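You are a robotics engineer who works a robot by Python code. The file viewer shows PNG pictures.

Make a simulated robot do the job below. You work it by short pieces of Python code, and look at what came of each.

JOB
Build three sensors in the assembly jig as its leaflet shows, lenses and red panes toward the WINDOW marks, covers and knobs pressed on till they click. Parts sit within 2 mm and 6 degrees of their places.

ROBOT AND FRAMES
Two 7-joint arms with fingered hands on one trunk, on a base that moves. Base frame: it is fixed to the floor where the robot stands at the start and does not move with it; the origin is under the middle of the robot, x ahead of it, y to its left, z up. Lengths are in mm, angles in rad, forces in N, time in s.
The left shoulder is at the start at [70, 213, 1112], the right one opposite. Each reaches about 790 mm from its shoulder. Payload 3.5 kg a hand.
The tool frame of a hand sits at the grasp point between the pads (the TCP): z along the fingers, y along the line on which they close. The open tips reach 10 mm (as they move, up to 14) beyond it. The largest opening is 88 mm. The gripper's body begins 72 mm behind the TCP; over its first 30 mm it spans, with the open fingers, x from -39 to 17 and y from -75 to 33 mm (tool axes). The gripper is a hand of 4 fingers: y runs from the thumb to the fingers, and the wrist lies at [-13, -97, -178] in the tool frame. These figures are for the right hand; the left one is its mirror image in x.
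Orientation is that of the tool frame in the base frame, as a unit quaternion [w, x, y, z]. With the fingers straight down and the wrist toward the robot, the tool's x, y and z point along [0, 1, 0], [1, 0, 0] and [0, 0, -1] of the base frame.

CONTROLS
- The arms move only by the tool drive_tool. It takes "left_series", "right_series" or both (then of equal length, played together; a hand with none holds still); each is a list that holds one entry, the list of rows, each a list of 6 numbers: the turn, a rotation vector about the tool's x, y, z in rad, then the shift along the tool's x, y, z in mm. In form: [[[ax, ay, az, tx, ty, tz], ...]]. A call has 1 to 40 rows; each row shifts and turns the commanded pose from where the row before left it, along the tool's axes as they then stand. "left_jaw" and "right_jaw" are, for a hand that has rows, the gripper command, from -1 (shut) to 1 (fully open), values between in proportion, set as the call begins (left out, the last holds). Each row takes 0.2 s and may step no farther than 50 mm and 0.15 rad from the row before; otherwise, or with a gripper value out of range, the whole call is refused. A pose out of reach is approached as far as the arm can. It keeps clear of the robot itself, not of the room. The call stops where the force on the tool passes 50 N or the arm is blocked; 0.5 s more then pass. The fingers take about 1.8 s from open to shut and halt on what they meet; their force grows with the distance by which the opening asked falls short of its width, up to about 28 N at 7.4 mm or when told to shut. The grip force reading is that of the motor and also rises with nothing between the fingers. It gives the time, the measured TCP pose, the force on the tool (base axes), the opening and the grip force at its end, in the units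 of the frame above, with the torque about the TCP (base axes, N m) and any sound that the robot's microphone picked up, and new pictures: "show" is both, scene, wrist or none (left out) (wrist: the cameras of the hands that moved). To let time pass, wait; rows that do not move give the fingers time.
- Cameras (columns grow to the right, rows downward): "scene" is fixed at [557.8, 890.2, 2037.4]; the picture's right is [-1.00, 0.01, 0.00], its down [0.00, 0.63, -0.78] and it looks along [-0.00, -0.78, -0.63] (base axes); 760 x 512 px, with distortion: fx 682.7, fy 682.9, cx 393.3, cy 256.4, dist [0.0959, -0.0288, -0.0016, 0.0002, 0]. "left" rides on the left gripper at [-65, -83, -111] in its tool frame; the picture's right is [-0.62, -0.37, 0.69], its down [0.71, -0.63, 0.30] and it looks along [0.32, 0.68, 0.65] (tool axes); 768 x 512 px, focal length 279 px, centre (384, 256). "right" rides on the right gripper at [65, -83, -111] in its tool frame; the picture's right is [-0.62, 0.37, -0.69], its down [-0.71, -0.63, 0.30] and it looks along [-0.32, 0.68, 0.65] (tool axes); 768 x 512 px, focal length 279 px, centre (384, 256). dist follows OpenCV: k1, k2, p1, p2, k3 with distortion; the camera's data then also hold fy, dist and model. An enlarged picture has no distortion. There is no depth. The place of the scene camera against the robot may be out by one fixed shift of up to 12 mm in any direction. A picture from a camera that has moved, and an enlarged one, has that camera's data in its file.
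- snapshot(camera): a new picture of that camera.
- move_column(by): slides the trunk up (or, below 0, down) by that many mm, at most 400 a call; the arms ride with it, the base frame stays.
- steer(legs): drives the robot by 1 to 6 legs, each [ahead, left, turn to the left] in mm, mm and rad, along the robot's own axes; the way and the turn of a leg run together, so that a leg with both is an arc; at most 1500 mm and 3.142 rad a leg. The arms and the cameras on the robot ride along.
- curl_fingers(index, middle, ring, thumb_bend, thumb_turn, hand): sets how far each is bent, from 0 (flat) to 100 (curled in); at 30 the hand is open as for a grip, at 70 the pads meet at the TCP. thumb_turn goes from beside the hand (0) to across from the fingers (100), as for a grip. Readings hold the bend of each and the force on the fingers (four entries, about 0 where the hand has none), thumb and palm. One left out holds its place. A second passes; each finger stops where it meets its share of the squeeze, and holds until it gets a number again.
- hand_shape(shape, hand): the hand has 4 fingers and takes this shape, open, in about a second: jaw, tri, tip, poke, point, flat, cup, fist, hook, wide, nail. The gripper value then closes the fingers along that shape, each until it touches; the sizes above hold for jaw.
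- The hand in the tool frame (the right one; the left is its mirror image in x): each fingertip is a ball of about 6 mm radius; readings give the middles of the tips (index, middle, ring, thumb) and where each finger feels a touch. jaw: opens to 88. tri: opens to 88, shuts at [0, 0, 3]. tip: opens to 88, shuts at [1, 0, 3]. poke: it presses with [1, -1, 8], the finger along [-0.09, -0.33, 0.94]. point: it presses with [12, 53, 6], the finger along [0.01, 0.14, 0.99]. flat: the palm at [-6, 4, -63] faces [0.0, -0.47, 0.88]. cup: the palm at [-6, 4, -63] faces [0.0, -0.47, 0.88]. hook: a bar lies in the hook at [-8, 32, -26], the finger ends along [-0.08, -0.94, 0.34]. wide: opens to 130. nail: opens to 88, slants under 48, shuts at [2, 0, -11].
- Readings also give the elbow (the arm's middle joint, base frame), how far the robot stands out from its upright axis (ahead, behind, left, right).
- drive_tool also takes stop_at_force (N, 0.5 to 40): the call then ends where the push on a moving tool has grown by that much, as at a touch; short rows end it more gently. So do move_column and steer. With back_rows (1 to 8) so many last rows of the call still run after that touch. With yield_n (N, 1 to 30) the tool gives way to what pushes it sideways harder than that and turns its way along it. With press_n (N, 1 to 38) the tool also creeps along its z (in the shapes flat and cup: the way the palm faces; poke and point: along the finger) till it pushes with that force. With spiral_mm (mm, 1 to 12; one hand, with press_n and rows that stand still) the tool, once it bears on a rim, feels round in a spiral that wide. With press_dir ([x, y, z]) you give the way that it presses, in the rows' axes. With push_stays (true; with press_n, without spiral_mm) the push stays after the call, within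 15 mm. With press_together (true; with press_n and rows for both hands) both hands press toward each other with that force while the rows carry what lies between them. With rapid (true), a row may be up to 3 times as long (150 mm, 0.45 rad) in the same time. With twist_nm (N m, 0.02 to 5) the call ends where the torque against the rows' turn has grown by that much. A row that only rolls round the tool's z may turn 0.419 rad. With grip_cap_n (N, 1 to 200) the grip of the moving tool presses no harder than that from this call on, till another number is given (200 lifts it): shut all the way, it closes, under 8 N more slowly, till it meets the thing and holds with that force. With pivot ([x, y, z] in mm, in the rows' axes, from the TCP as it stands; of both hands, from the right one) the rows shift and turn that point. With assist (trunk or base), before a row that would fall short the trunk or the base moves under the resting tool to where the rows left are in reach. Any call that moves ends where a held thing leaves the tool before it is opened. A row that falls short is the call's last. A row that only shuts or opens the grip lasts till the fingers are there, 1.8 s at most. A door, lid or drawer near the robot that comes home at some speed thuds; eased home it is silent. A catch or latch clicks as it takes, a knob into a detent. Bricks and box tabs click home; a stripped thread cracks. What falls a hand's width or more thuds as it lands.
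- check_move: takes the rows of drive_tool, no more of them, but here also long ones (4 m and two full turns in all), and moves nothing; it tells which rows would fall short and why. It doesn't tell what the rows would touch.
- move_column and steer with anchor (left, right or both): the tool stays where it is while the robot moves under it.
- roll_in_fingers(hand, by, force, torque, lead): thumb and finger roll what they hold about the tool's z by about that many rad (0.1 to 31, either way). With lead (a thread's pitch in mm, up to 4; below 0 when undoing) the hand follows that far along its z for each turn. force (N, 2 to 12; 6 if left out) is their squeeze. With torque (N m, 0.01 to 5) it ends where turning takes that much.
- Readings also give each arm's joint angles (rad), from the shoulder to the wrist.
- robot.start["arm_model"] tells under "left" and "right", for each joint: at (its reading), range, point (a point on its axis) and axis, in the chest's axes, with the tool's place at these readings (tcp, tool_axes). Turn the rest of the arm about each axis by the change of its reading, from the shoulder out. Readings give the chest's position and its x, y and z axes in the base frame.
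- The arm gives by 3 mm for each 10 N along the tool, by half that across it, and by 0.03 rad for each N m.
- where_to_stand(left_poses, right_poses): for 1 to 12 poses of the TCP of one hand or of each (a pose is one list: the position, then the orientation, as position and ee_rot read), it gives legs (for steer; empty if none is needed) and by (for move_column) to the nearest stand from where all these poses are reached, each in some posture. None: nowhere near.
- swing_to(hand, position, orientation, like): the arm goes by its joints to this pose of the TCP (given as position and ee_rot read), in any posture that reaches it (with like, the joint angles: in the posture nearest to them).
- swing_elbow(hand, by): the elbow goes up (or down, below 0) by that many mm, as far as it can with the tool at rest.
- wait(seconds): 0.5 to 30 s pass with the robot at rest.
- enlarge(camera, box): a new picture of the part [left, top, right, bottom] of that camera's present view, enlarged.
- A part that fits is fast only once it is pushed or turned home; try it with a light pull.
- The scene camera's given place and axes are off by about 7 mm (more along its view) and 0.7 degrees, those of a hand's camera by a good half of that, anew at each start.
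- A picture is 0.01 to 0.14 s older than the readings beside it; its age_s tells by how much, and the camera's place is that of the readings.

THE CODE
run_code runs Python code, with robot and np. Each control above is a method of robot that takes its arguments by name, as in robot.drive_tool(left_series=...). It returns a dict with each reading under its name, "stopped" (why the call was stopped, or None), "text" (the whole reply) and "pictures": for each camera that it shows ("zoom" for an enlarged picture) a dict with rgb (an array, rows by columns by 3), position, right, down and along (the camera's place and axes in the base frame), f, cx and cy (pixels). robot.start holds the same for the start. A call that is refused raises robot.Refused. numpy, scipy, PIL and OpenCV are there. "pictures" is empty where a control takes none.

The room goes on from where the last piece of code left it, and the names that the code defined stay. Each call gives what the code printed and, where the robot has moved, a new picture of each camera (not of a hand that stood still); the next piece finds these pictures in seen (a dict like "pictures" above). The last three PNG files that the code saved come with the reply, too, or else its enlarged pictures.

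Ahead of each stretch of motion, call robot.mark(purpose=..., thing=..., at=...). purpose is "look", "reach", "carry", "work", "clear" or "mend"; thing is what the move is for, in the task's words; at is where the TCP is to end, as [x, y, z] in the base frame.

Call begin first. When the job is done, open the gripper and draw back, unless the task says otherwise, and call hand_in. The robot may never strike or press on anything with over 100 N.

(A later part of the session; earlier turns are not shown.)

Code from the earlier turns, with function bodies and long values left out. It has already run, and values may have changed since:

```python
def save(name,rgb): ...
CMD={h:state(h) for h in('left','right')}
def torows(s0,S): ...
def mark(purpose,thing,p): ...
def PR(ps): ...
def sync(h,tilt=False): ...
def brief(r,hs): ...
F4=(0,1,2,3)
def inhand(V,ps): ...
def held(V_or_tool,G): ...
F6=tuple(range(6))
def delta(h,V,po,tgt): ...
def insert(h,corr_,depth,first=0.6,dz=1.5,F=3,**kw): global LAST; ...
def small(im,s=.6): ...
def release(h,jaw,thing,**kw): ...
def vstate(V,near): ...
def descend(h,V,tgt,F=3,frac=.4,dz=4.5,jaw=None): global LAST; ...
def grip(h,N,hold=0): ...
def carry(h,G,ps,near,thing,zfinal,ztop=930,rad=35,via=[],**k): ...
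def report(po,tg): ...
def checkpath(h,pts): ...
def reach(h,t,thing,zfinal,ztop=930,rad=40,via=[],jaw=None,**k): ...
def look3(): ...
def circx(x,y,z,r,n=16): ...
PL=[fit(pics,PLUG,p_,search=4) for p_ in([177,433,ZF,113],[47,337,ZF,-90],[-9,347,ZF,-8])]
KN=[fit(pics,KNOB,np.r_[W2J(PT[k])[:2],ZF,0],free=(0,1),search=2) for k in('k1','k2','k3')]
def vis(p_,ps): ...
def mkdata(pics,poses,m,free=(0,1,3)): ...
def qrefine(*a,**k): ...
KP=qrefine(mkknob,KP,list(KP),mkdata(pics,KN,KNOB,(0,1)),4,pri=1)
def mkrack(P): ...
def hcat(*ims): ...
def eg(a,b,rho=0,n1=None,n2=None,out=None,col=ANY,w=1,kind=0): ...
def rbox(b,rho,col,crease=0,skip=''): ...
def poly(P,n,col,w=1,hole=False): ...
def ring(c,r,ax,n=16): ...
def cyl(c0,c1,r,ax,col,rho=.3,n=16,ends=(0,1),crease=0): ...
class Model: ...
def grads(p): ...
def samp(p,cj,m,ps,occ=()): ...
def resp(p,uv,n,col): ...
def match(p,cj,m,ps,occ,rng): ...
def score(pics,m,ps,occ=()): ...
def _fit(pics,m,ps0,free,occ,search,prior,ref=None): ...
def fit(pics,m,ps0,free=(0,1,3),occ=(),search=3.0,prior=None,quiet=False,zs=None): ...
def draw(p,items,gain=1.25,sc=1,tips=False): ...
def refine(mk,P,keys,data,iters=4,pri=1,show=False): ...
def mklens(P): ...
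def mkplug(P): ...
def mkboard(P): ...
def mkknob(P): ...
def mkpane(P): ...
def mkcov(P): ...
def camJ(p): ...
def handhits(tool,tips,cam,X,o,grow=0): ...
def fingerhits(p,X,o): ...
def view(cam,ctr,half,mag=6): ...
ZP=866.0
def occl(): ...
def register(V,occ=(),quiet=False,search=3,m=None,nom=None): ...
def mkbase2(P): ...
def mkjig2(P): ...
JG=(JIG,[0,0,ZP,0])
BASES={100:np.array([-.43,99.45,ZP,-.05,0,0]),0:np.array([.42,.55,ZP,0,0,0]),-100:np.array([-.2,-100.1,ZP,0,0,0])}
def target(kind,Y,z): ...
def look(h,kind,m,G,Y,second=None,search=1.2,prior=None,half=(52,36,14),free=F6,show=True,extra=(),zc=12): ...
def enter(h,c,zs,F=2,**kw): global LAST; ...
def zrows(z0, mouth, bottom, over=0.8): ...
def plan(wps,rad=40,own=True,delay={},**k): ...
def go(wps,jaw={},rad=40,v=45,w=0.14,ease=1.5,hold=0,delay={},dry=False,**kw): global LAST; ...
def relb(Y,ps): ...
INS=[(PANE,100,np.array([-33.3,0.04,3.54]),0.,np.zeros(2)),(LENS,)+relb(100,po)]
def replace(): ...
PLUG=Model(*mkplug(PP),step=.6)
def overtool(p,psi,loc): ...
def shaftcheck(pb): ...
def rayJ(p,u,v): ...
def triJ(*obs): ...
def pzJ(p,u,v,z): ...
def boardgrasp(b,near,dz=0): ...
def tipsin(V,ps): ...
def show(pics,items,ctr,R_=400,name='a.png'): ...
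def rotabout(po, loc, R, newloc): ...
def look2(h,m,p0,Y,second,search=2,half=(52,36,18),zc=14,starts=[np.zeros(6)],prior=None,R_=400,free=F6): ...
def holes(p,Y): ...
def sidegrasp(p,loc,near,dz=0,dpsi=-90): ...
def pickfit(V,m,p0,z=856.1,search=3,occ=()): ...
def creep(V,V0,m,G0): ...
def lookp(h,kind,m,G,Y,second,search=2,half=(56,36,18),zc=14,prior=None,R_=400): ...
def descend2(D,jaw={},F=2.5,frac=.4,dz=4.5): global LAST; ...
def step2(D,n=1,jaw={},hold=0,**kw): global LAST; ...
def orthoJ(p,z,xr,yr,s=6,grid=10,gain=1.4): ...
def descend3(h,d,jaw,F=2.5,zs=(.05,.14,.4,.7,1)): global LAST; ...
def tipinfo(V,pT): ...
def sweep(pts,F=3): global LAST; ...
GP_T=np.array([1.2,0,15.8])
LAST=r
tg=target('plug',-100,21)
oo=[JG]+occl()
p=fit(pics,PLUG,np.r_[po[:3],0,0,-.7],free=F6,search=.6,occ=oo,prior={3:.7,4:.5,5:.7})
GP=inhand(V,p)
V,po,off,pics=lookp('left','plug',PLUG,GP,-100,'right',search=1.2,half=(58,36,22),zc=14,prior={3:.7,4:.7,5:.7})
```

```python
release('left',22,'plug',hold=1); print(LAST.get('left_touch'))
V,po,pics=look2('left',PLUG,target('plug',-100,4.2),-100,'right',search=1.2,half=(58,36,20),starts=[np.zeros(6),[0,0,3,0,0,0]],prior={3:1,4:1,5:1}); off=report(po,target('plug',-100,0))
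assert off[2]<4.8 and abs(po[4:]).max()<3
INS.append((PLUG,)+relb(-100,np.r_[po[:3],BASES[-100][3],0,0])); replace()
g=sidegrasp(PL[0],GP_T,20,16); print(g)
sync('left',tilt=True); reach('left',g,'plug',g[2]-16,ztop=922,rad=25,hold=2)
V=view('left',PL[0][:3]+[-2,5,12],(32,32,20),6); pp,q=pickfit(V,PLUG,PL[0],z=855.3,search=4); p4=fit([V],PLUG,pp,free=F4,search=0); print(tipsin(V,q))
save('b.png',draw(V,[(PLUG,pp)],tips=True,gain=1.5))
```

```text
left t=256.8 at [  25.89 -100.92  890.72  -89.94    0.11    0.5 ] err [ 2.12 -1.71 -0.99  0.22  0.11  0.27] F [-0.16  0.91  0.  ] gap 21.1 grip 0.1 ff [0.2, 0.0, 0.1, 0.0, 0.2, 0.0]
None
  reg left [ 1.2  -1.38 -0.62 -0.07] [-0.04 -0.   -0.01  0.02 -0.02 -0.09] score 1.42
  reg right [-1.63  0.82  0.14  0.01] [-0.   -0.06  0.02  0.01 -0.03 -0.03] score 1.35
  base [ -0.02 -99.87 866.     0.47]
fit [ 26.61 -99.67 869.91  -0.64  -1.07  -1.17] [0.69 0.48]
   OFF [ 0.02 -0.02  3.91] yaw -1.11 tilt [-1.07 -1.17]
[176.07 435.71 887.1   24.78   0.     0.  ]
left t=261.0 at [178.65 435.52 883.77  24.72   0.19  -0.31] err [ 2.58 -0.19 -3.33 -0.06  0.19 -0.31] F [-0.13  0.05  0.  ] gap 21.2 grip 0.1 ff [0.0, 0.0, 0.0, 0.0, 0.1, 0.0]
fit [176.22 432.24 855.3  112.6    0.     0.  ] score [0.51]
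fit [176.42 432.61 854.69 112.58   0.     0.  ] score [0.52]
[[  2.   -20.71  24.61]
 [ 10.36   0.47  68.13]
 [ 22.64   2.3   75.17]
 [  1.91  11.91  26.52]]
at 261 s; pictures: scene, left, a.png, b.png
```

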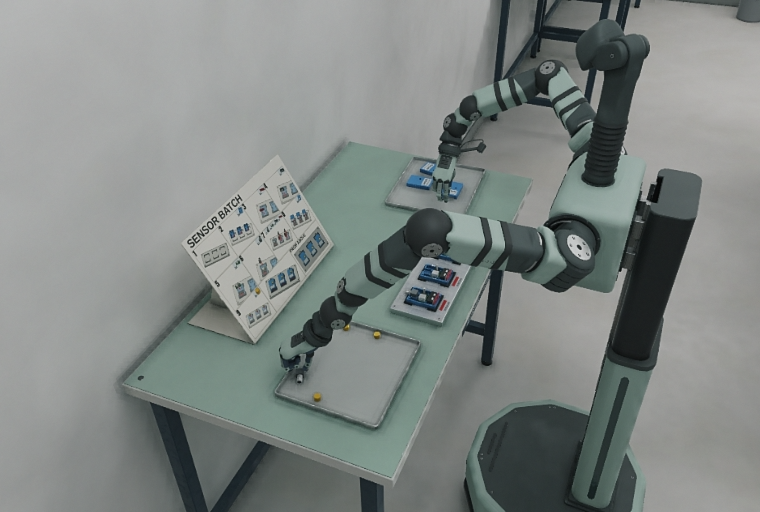

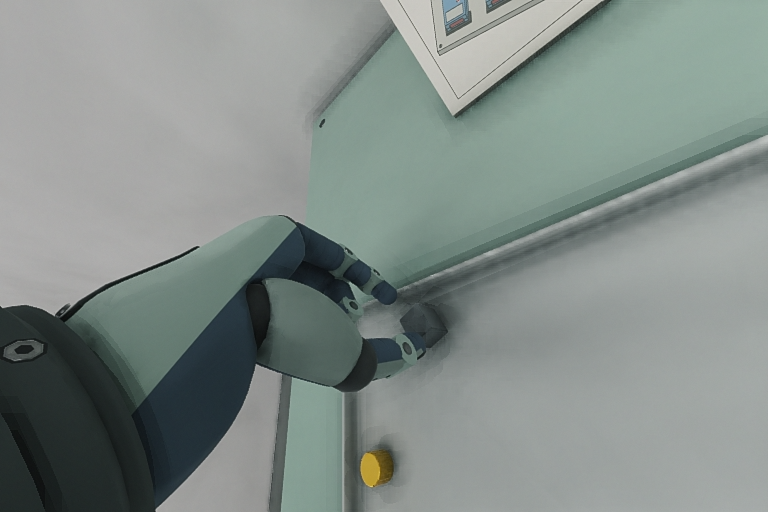

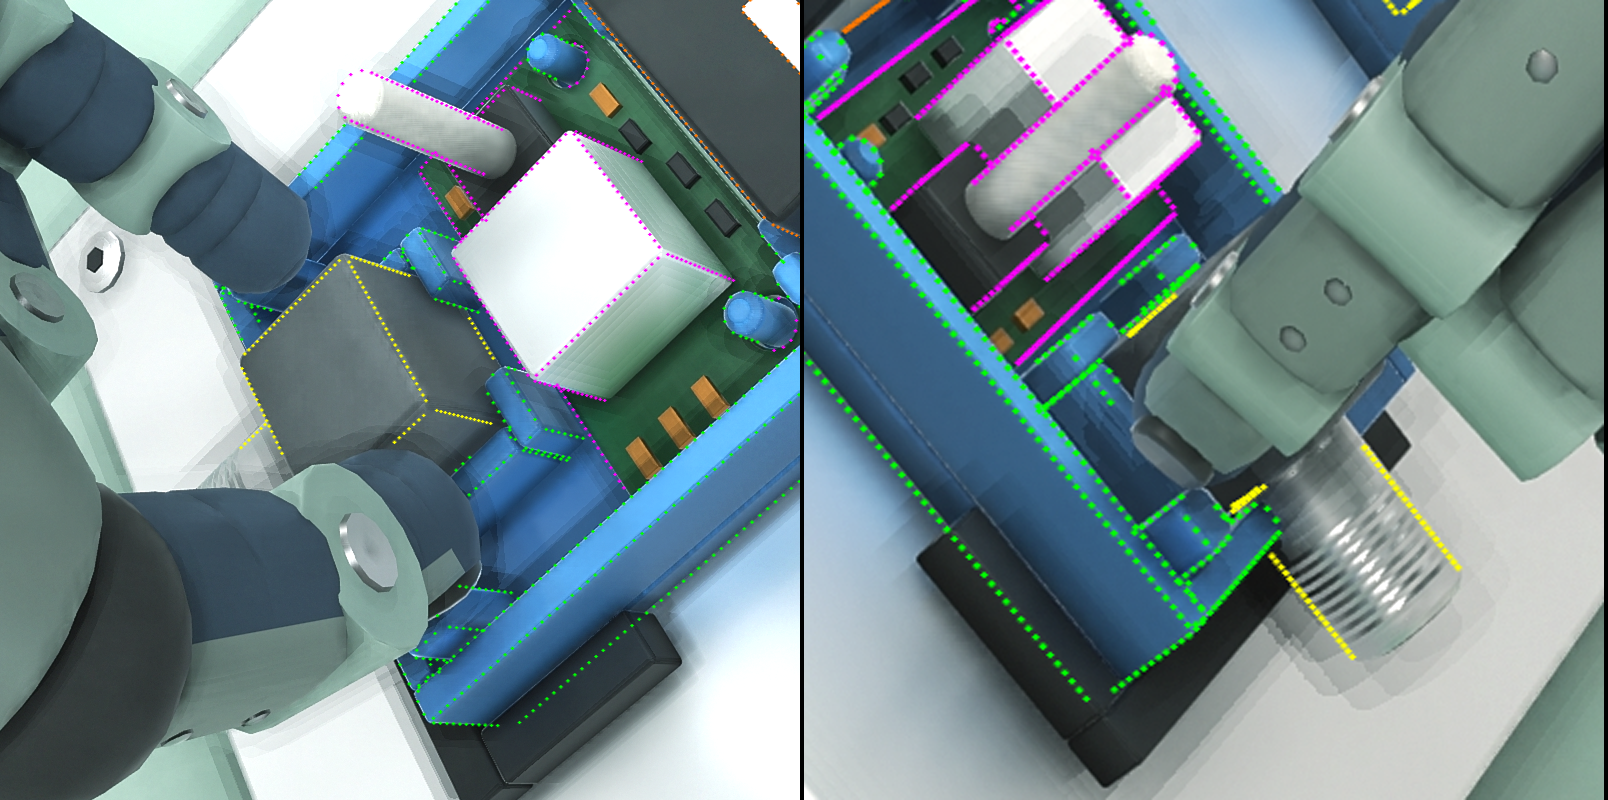

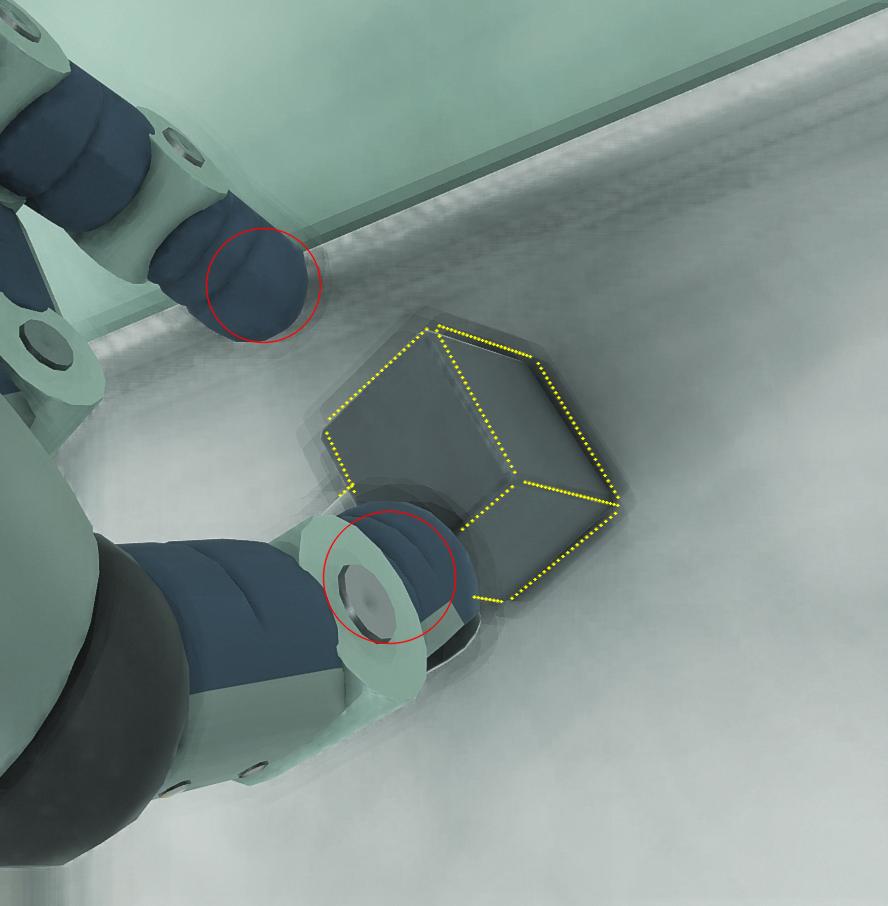

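```python
pp,q=pickfit(V,PLUG,np.r_[p4[:3],114,0,0],z=854.0,search=1.5); q[3]=113.9
d=sidegrasp(q,[.8,0,15.6],20)-vstate(V,20); d[4:]=0; d[:2]*=.8; d[2]-=.6; print(d)
descend3('left',d,28,zs=(.05,.2,.5,.8,1))
V=view('left',PL[0][:3]+[-2,5,10],(30,30,18),6); pp,q=pickfit(V,PLUG,pp,z=855.0,search=3); p4=fit([V],PLUG,pp,free=F4,search=0); print(inhand(V,pp)[0],inhand(V,p4)[0])
save('a.png',draw(V,[(PLUG,pp)],tips=True,gain=1.5))
```

```text
fit [176.53 433.24 854.   114.76   0.     0.  ] score [0.49]
[ -2.82  -1.28 -14.77  -0.82   0.     0.  ]
left t=262.5 at [174.2  434.84 870.17  23.78   0.13  -0.21] err [ 0.94  0.41 -2.17 -0.18  0.13 -0.21] F [-0.6 -0.9 -0.4] gap 26.8 grip 0.1 ff [0.0, 0.0, 0.0, 0.0, 0.0, 0.0]
None
fit [176.37 432.41 855.   112.15   0.     0.  ] score [0.54]
fit [176.03 431.66 856.78 114.56   0.     0.  ] score [0.55]
[-3.04  1.04 15.18] [-3.61  0.43 13.4 ]
at 262 s; pictures: scene, left, a.png
```

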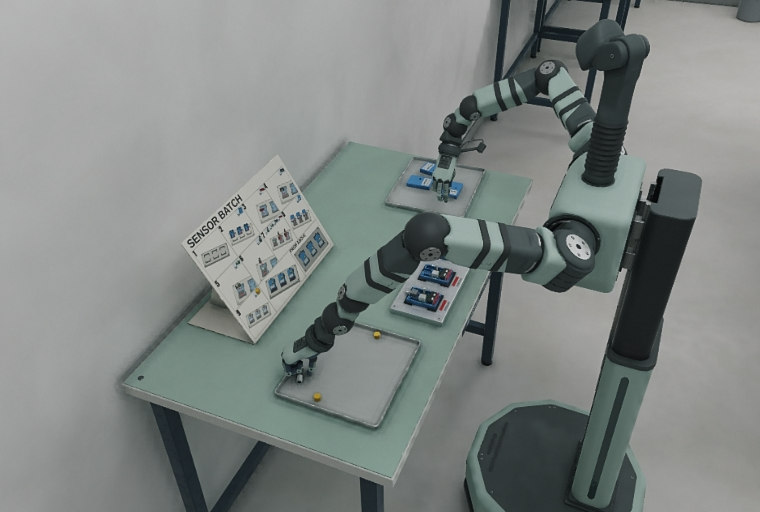

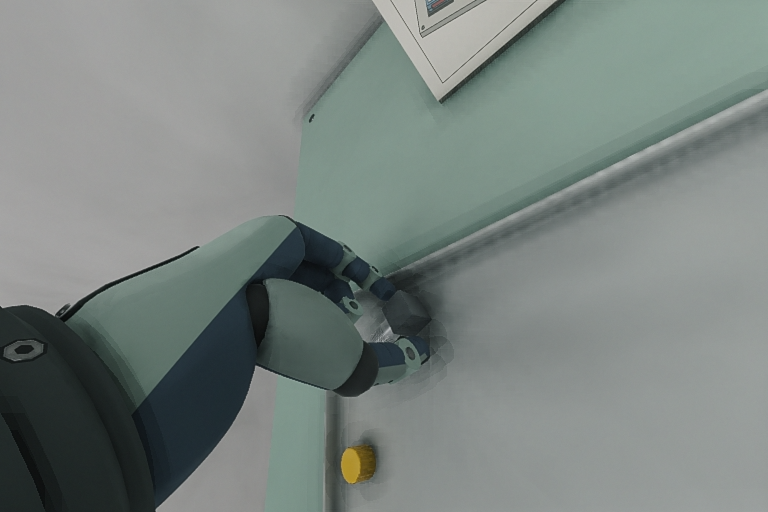

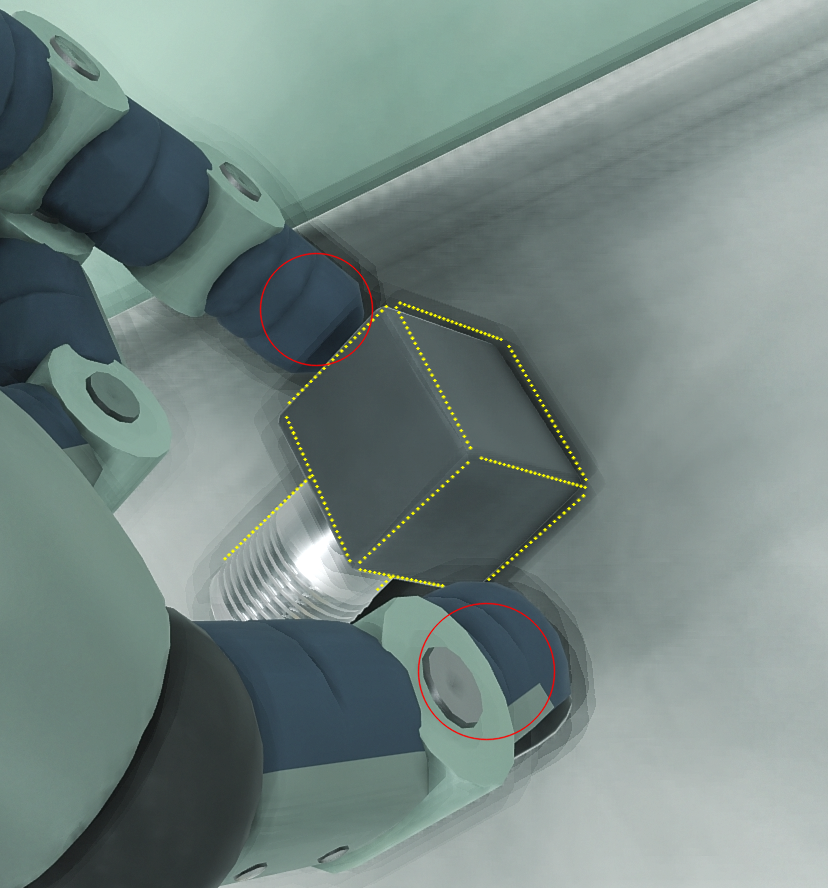

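```python
e=PR(pp)@np.array([-.6,0,0])
step2({'left':[e[0],e[1],.1]},jaw={'left':0},hold=4,grip_cap_n=7)
assert LAST['left_touch'][0] and LAST['left_touch'][3]
mark('carry','plug',sidegrasp(target('plug',0,8),GP_T,-90))
S=[CMD['left']+[0,0,z,0,0,0] for z in (1,7,18,30)]; r=robot.drive_tool(left_series=[torows(CMD['left'],S)]); CMD['left']=S[-1]; LAST=r; brief(r,['left']); print(r['left_touch'])
V=view('left',PL[0][:3]+[-2,5,40],(30,30,18),6); G0=(np.array([-1.8,1.2,16.2]),inhand(V,np.r_[0,0,0,114,0,0])[1]); p=fit([V],PLUG,held(V,G0),free=(0,1,3),search=2.5); GP=inhand(V,p); print(GP[0])
save('a.png',draw(V,[(PLUG,p)],tips=True,gain=1.5))
```

```text
left t=264.2 at [172.95 433.49 868.98  23.84   0.28  -0.19] err [-0.53 -0.39 -3.46 -0.12  0.28 -0.19] F [ 0.24  0.21 -1.1 ] gap 13.1 grip 7.1 ff [6.7, 0.0, 0.1, 0.0, 6.7, 0.1]
   [[0.0, 10.9, 3.8], [7.1, -2.4, -46.5], [21.0, -5.0, -51.3], [0.3, -14.0, 2.5]] [[0.0, 8.0, 4.0], None, None, [-0.7, -9.9, 1.6]]
left t=265.5 at [172.53 434.06 901.67  23.84   0.28  -0.29] err [-0.96  0.19 -0.77 -0.12  0.28 -0.29] F [-0.02  0.32 -0.4 ] gap 13.0 grip 6.9 ff [6.5, 0.1, 0.0, 0.1, 6.6, 0.1]
[[-0.6, 8.3, 3.7], None, None, [-0.1, -10.2, 2.3]]
fit [173.08 432.56 885.47 113.78   0.     0.  ] score [0.69]
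[-1.52 -0.02 16.2 ]
at 265 s; pictures: scene, left, a.png
```

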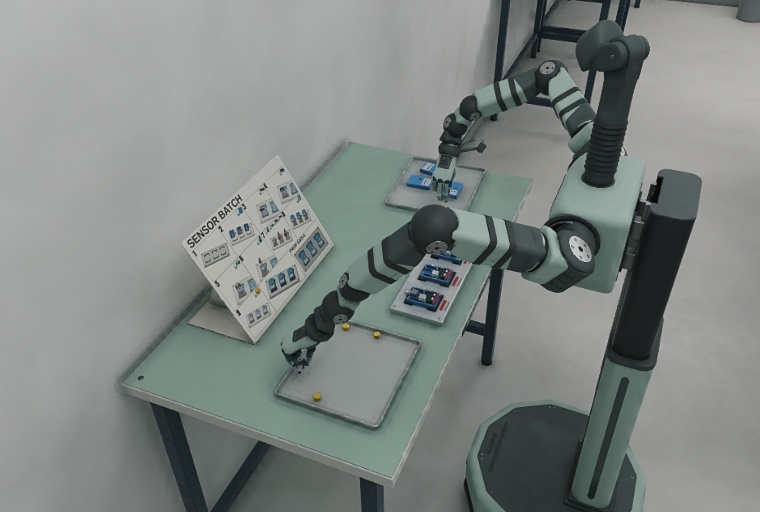

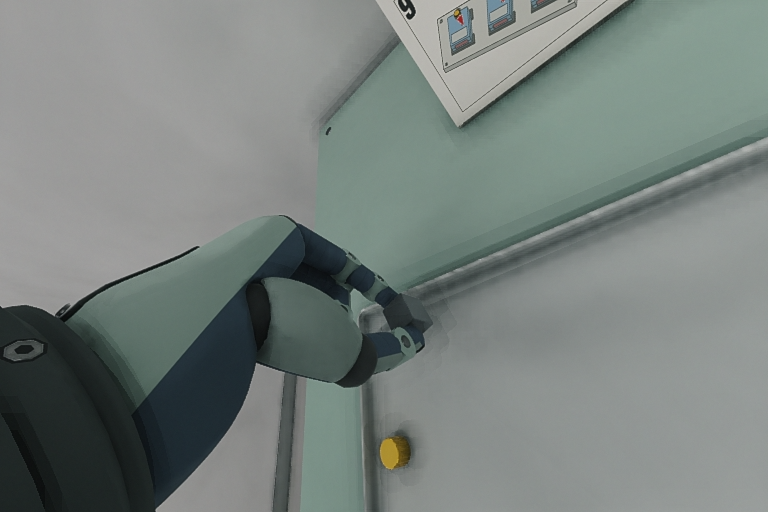

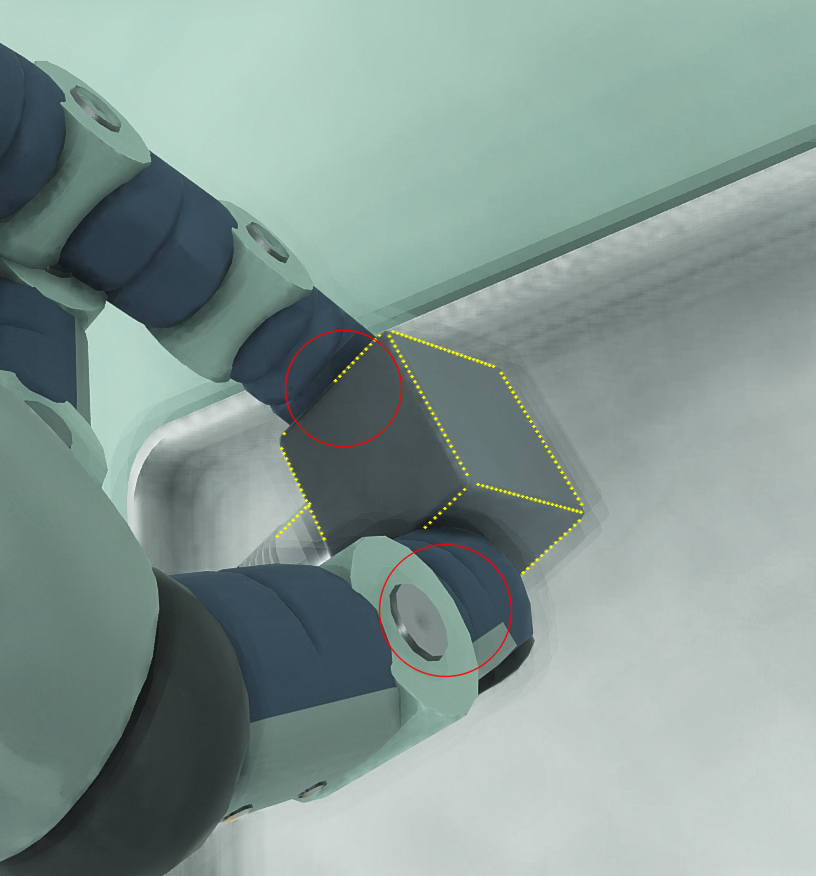

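```python
tg=target('plug',0,21); print(tg)
carry('left',GP,tg,-90,'plug',ZP+8,ztop=925,rad=20,hold=2)
V,po,off,pics=lookp('left','plug',PLUG,GP,0,'right',search=2,half=(58,36,22),zc=20,prior={3:.7,4:.5,5:.7})
```

```text
[ 27.12   0.42 887.    -0.04   0.     0.  ]
left t=270.1 at [ 29.05  -0.19 905.61 -90.1   -0.12  -0.24] err [ 0.33 -0.51  2.41 -0.12 -0.4   0.05] F [-0.11  0.28 -0.4 ] gap 13.0 grip 6.6 ff [6.4, 0.0, 0.1, 0.0, 6.5, 0.1]
  reg left [ 0.19 -1.67  0.39 -0.02] [-0.01 -0.08 -0.27  0.01 -0.22 -0.08] score 1.35
  reg right [-0.75  0.49  0.25  0.05] [-0.01 -0.02  0.04 -0.01  0.02 -0.08] score 1.36
  base [  0.55   0.37 866.    -0.06]
fit [ 27.08   1.96 890.09  -2.31  -0.32   0.15] [0.64]
   OFF [-0.06  1.61 24.09] yaw -2.26 tilt [-0.32  0.15]
   inhand [-1.75 -0.52 15.38] [-0.14  0.13 -2.17]
at 270 s; pictures: scene, left, a.png
```

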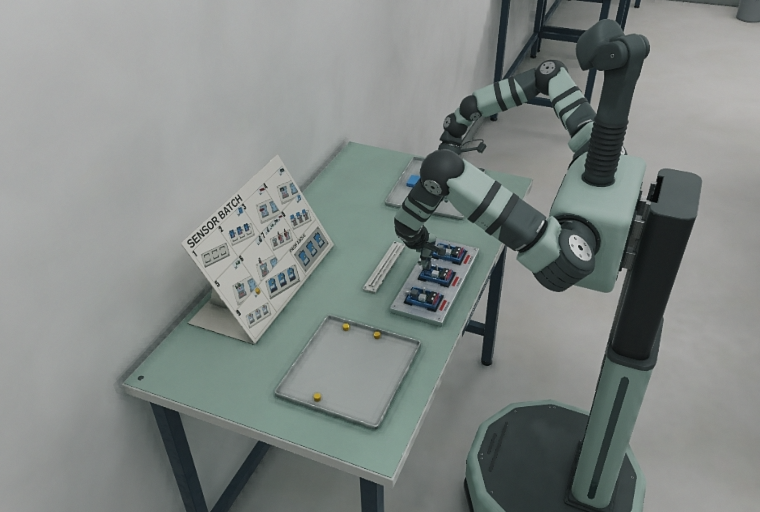

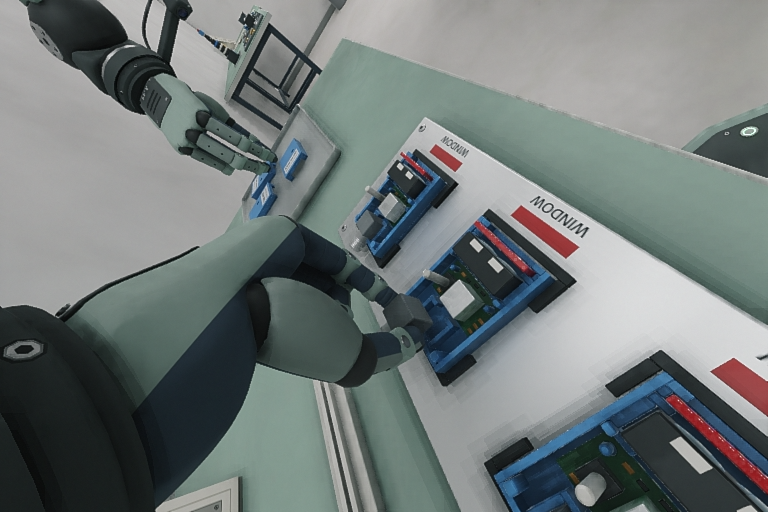

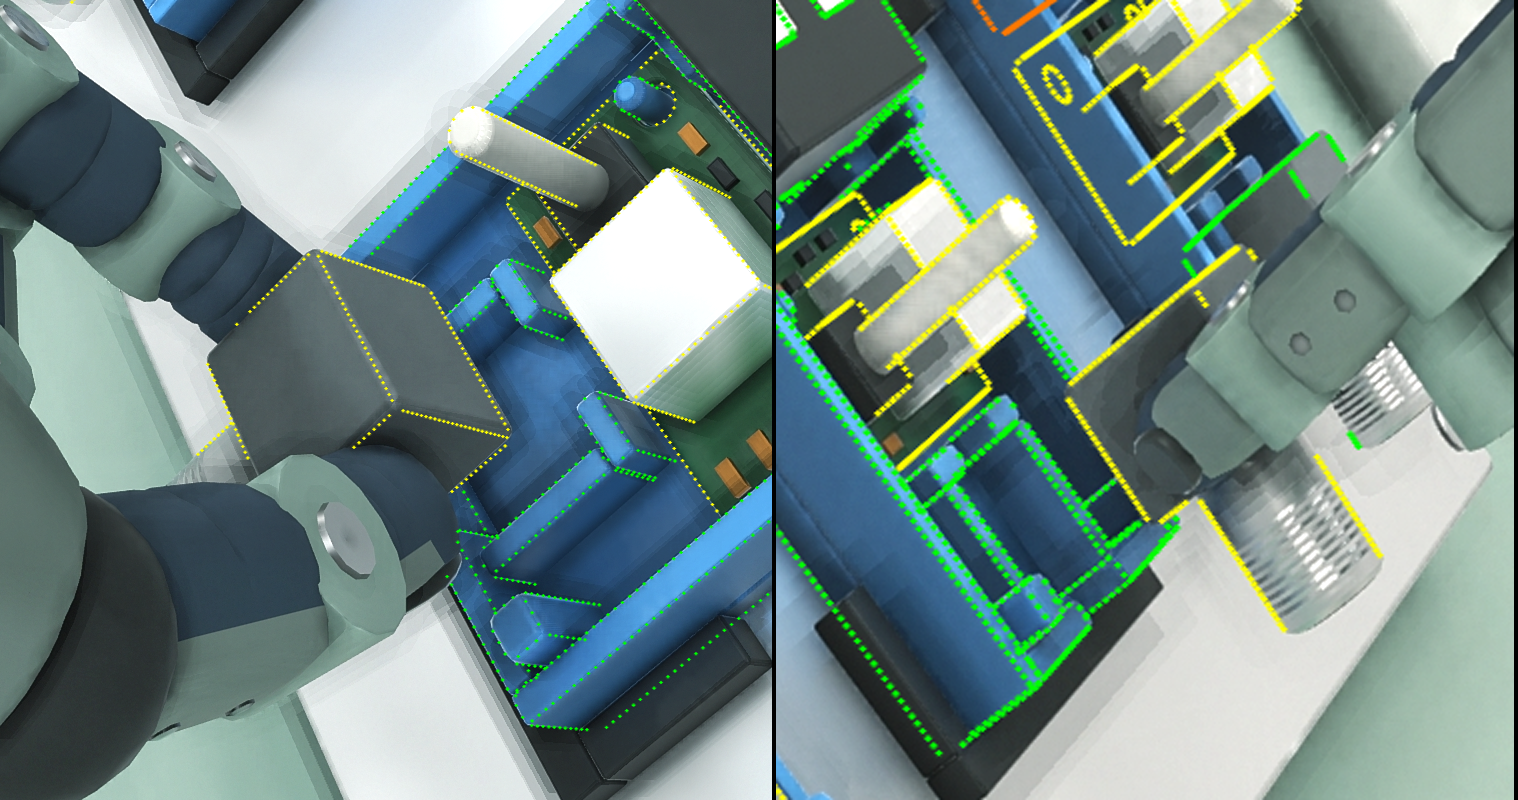

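```python
enter('left',[0,-1.15,0,1.8],[1.5,4.5,7.5,9,9])
V,po,off,pics=lookp('left','plug',PLUG,GP,0,'right',search=2,half=(58,36,22),zc=20,prior={3:.7,4:.5,5:.7})
```

```text
left t=271.3 at [ 30.34  -0.3  895.33 -88.15   0.05  -0.35] err [ 1.63  0.53  1.13  0.03 -0.23 -0.06] F [-0.11  0.28 -0.5 ] gap 13.0 grip 7.0 ff [6.4, 0.0, 0.0, 0.0, 6.5, 0.1]
  reg left [ 0.67 -1.38 -0.07  0.06] [-0.01 -0.04 -0.15  0.01 -0.14 -0.07] score 1.33
  reg right [-0.68  0.47  0.25  0.05] [-0.01 -0.03  0.04 -0.01  0.03 -0.09] score 1.31
  base [  0.54   0.37 866.    -0.07]
fit [ 28.18   1.57 879.94  -1.46  -0.57  -0.69] [0.51]
   OFF [ 1.04  1.22 13.94] yaw -1.39 tilt [-0.57 -0.69]
   inhand [-1.41 -0.55 15.59] [-0.51 -0.8  -3.19]
at 271 s; pictures: scene, left, a.png
```

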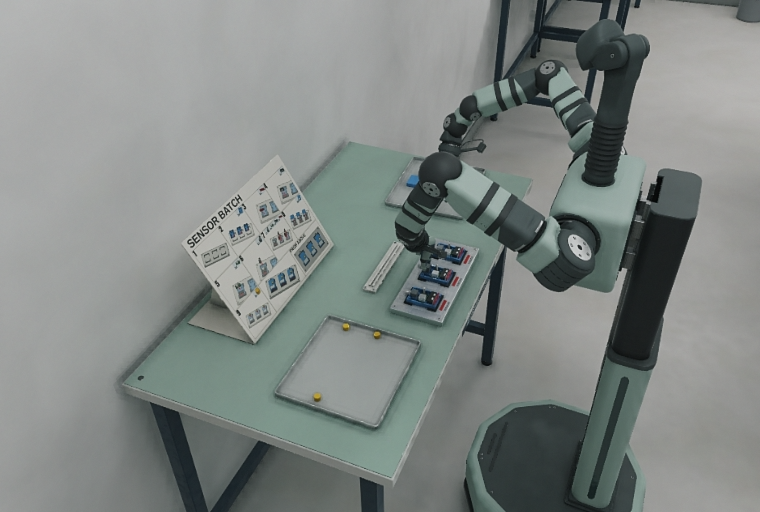

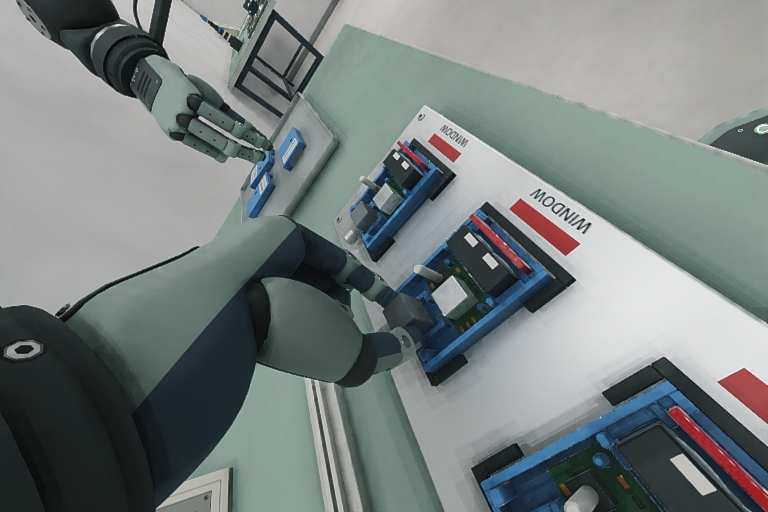

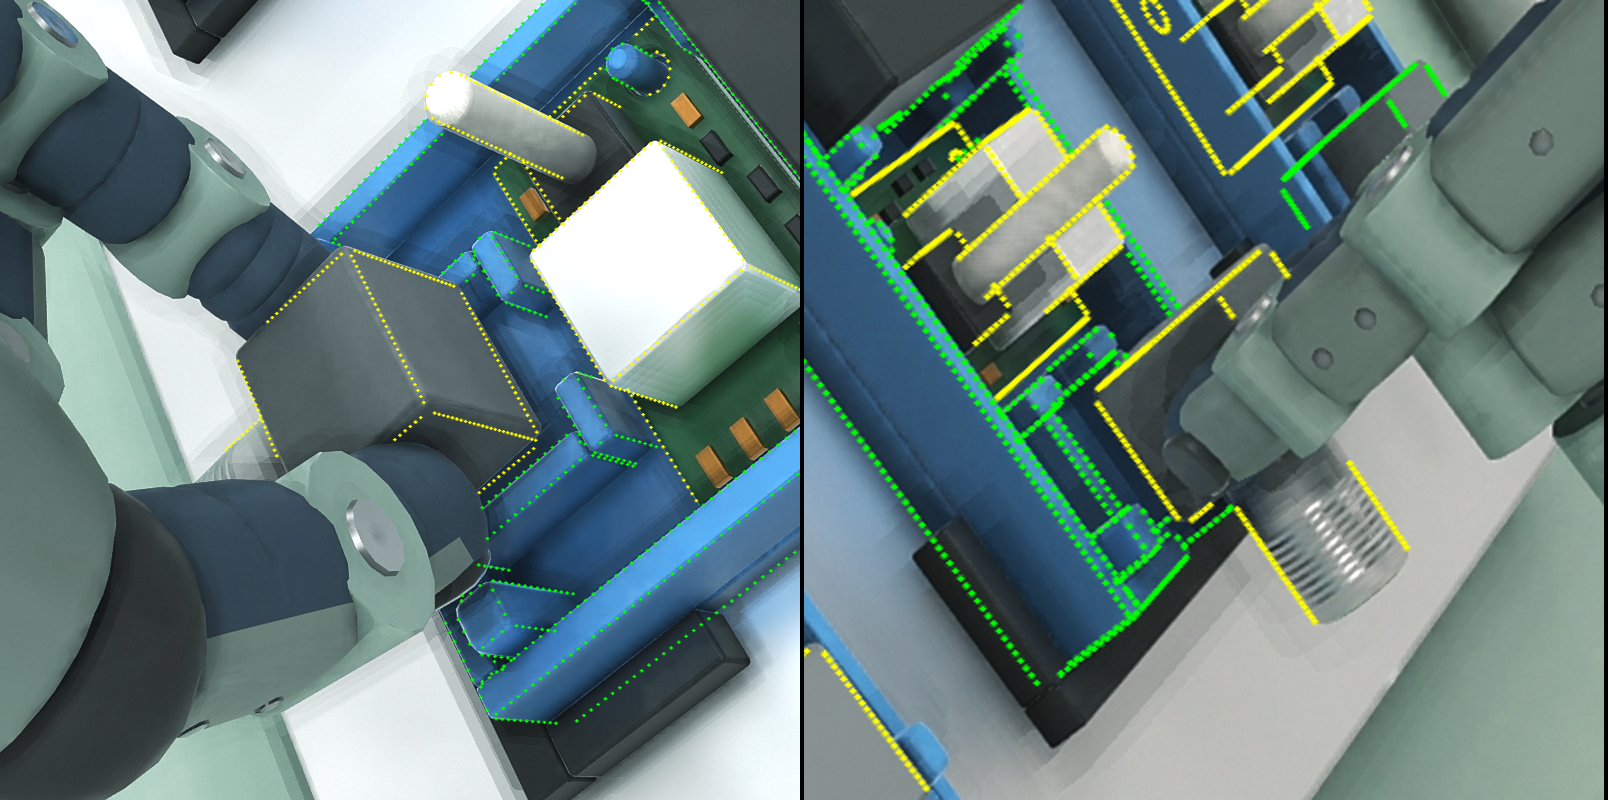

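```python
enter('left',[-.8,-.95,0,.9],[0,.4,1.8,3.6,5.5,6.5,6.5])
V,po,off,pics=lookp('left','plug',PLUG,GP,0,'right',search=2,half=(58,36,22),zc=20,prior={3:.7,4:.5,5:.7})
```

```text
left t=272.9 at [ 28.73  -1.99 889.   -87.13   0.1   -0.49] err [ 0.81 -0.21  1.31  0.14 -0.18 -0.2 ] F [0.29 0.88 0.  ] gap 13.0 grip 7.2 ff [6.5, 0.0, 0.0, 0.1, 6.6, 0.1]
  reg left [ 0.17 -1.71  0.23  0.09] [-0.   -0.05 -0.18  0.   -0.14  0.01] score 1.26
  reg right [-0.67  0.53  0.27  0.04] [-0.01 -0.04  0.05 -0.01  0.03 -0.11] score 1.35
  base [ -0.08   0.2  866.    -0.1 ]
fit [ 27.23  -0.29 873.     1.54  -0.39  -1.26] [0.62]
   OFF [ 0.71 -0.45  7.  ] yaw 1.63 tilt [-0.39 -1.26]
   inhand [-1.2  -0.05 15.97] [-0.37 -1.43 -1.18]
at 273 s; pictures: scene, left, a.png
```

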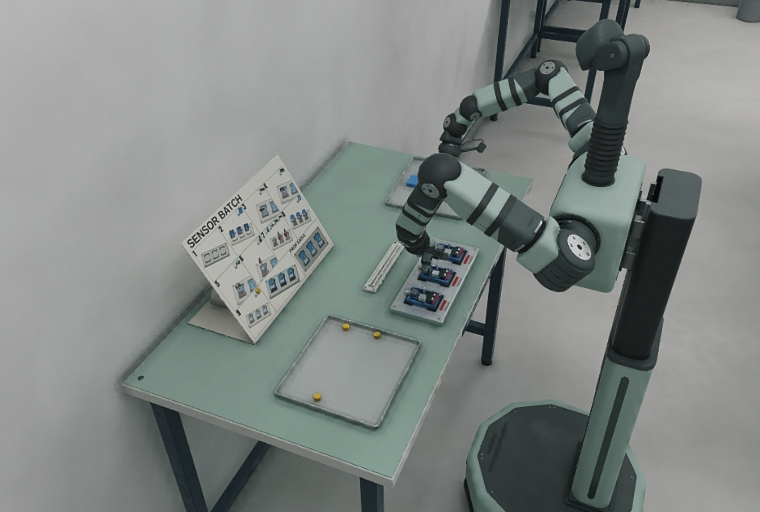

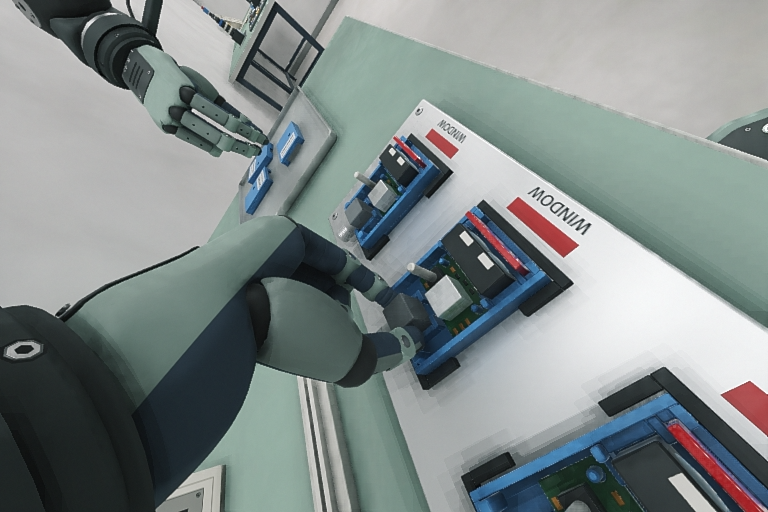

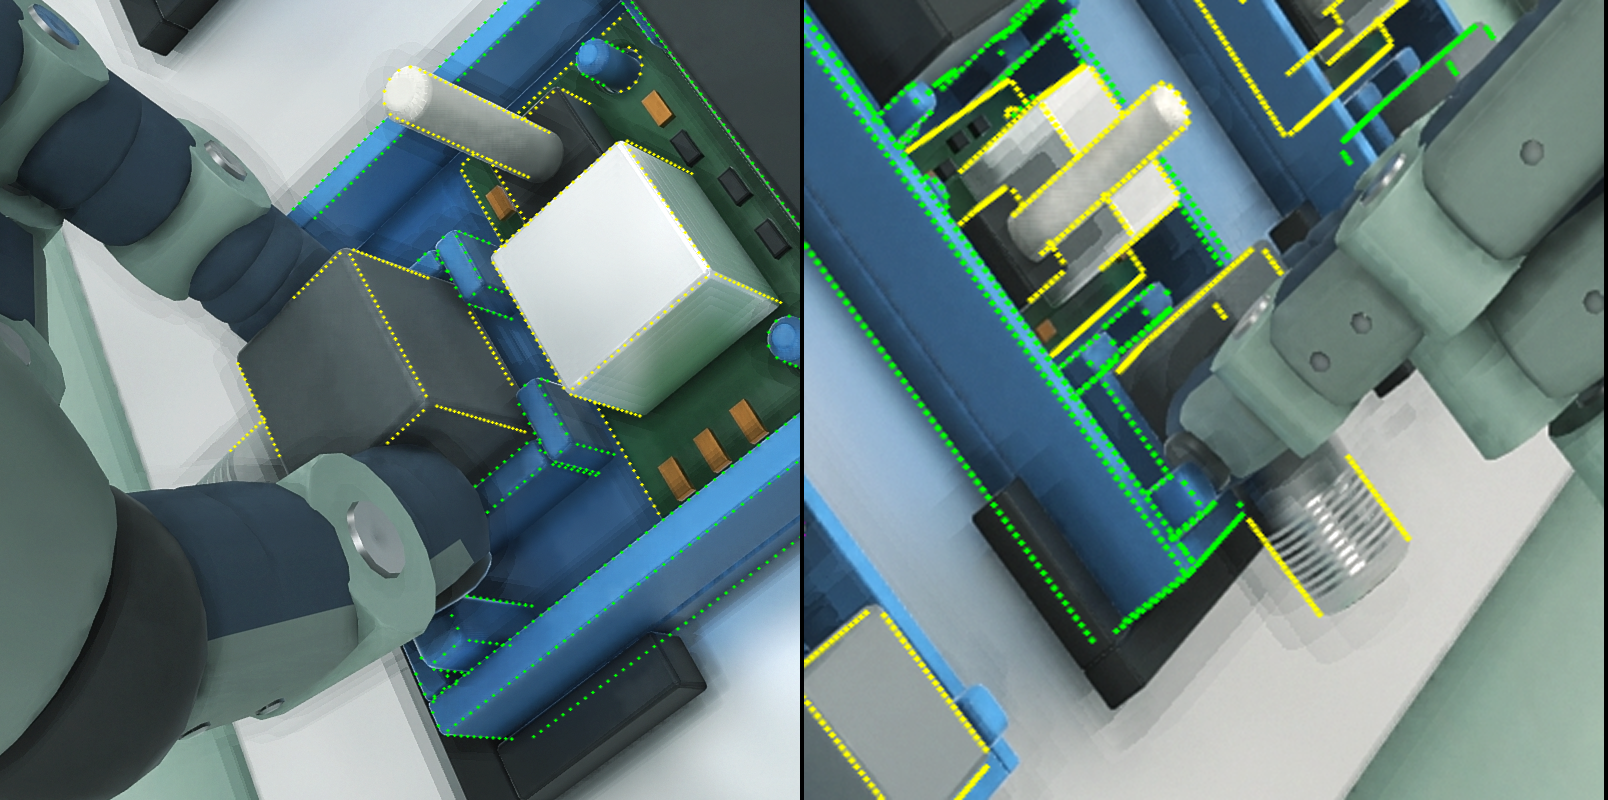

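```python
release('left',22,'plug',hold=1)
V,po,pics=look2('left',PLUG,target('plug',0,4),0,'right',search=2,half=(58,36,22),zc=20,prior={3:.7,4:.5,5:.7}); report(po,target('plug',0,0))
```

```text
left t=274.8 at [ 28.75  -1.8  889.04 -87.11   0.12  -0.52] err [ 0.84 -0.02  1.35  0.17 -0.16 -0.23] F [-0.32 -0.02  0.7 ] gap 21.2 grip 0.8 ff [2.8, 0.1, 0.1, 0.0, 2.7, 0.1]
  reg left [ 0.31 -1.7   0.02  0.1 ] [ 0.01 -0.04 -0.17 -0.   -0.14  0.02] score 1.24
  reg right [-0.58  0.42  0.27  0.05] [-0.01 -0.04  0.05 -0.01  0.02 -0.1 ] score 1.35
  base [  0.32   0.25 866.    -0.17]
fit [ 27.3    0.2  870.04  -1.21  -0.17  -1.11] [0.56]
   OFF [0.38 0.03 4.04] yaw -1.04 tilt [-0.17 -1.11]
at 275 s; pictures: scene, left, a.png
```

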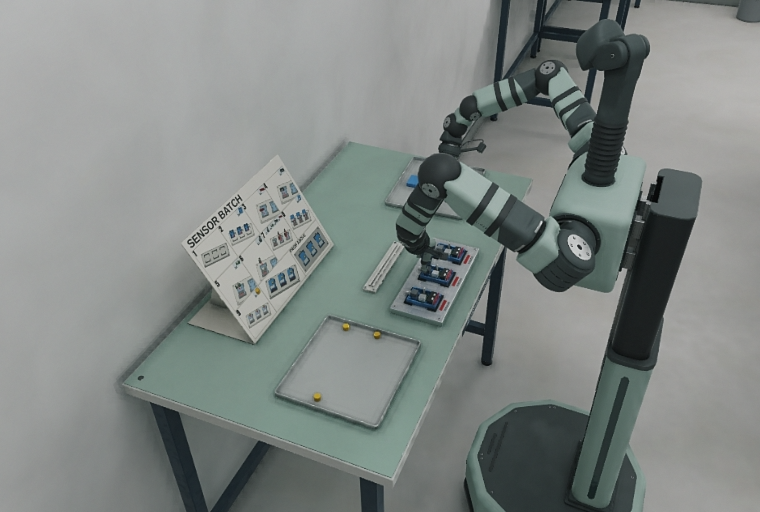

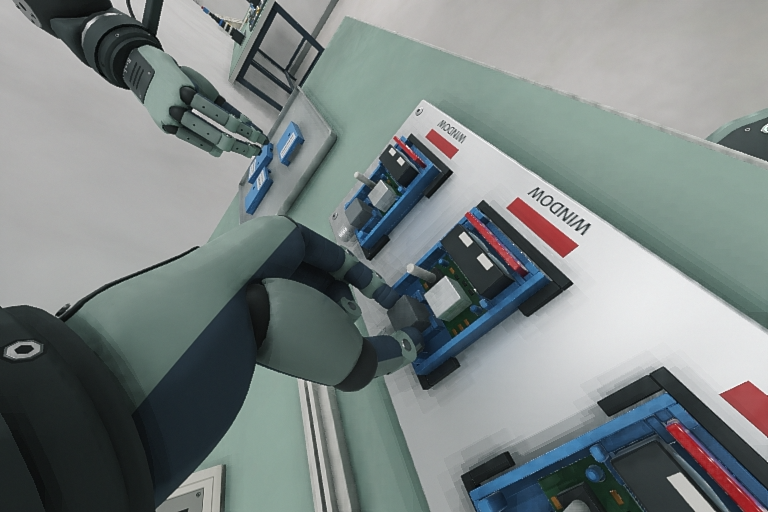

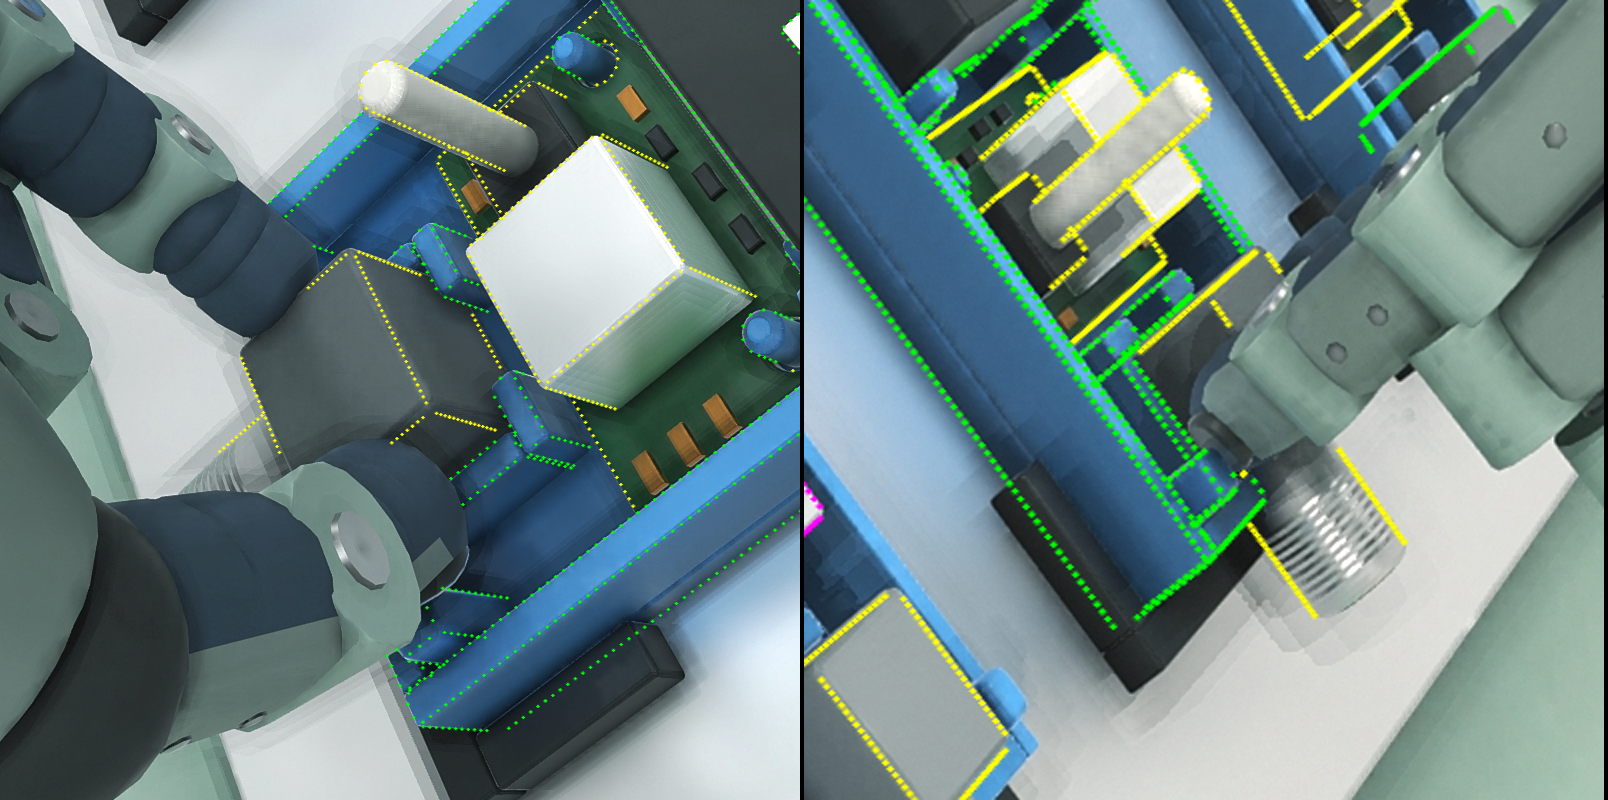

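```python
INS.append((PLUG,)+relb(0,po)); replace()
print(LAST['text'])
print(KP); print(KN)
```

```text
time_s: 274.8
left_position: [481.4, -496.1, 889.1]
left_ee_rot: [-0.002, 0.985, -0.17, -0.004]
left_wrist_force: [-0.3, 0.1, 0.7]
left_mean force: [-0.24, 0.02, 1.25]
left_ft_torque: [-0.01, 0.0, -0.02]
left_finger_gap: 21.2
left_grip_force: 0.8
left_shape: tip
left_bend: [65.0, 95.0, 97.0, 60.0, 100.0]
left_finger forces: [2.8, 0.1, 0.1, 0.0, 2.7, 0.1]
left_fingertips: [[0.3, 12.1, 1.4], [7.4, -3.2, -42.2], [21.0, -5.8, -48.0], [0.3, -15.0, 0.8]]
left_touch: [[-0.2, 7.9, 3.1], -, -, [0.0, -10.1, 3.2]]
left_joint angles: [2.147, 0.038, 0.307, 1.85, -0.363, -0.187, -1.293]
left_elbow: [472.0, -262.9, 1314.6]
right_position: [418.7, -765.0, 936.1]
right_ee_rot: [0.001, 0.195, 0.981, 0.001]
right_wrist_force: [-0.4, -0.3, -0.8]
right_mean force: [-0.18, -0.04, 0.09]
right_ft_torque: [0.01, 0.01, 0.0]
right_finger_gap: 19.2
right_grip_force: 0.1
right_shape: tri
right_bend: [61.0, 62.0, 95.0, 61.0, 100.0]
right_finger forces: [0.1, 0.1, 0.0, 0.0, 0.0, 0.1]
right_fingertips: [[7.5, 14.3, 3.7], [-7.5, 15.5, 3.5], [-21.0, -6.0, -46.9], [-0.3, -15.8, 2.3]]
right_joint angles: [2.145, 0.876, 0.593, 1.59, 0.506, -0.815, -2.211]
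right_elbow: [146.4, -824.3, 1270.2]
left joints allow a turn about the tool's z of: [1.745, -1.396]
trunk travel left (down, up): [-742.0, 98.0]
robot x, y, heading: [81.7, -327.1, -0.403]
stands out: [542.0, 265.0, 271.0, 506.0]
chest position: [85.1, -334.9, 1177.9]
chest axes: [[0.921, -0.3894, -0.0034], [0.3895, 0.921, 0.0012], [0.0027, -0.0024, 1.0]]
{'r': 7.54, 'h': 11.44}
[array([144.  , 258.98, 855.3 ,   0.  ,   0.  ,   0.  ]), array([ 58.24, 258.85, 855.3 ,   0.  ,   0.  ,   0.  ]), array([108.55, 480.14, 855.3 ,   0.  ,   0.  ,   0.  ])]
at 275 s; pictures: none, as the robot has not moved
```

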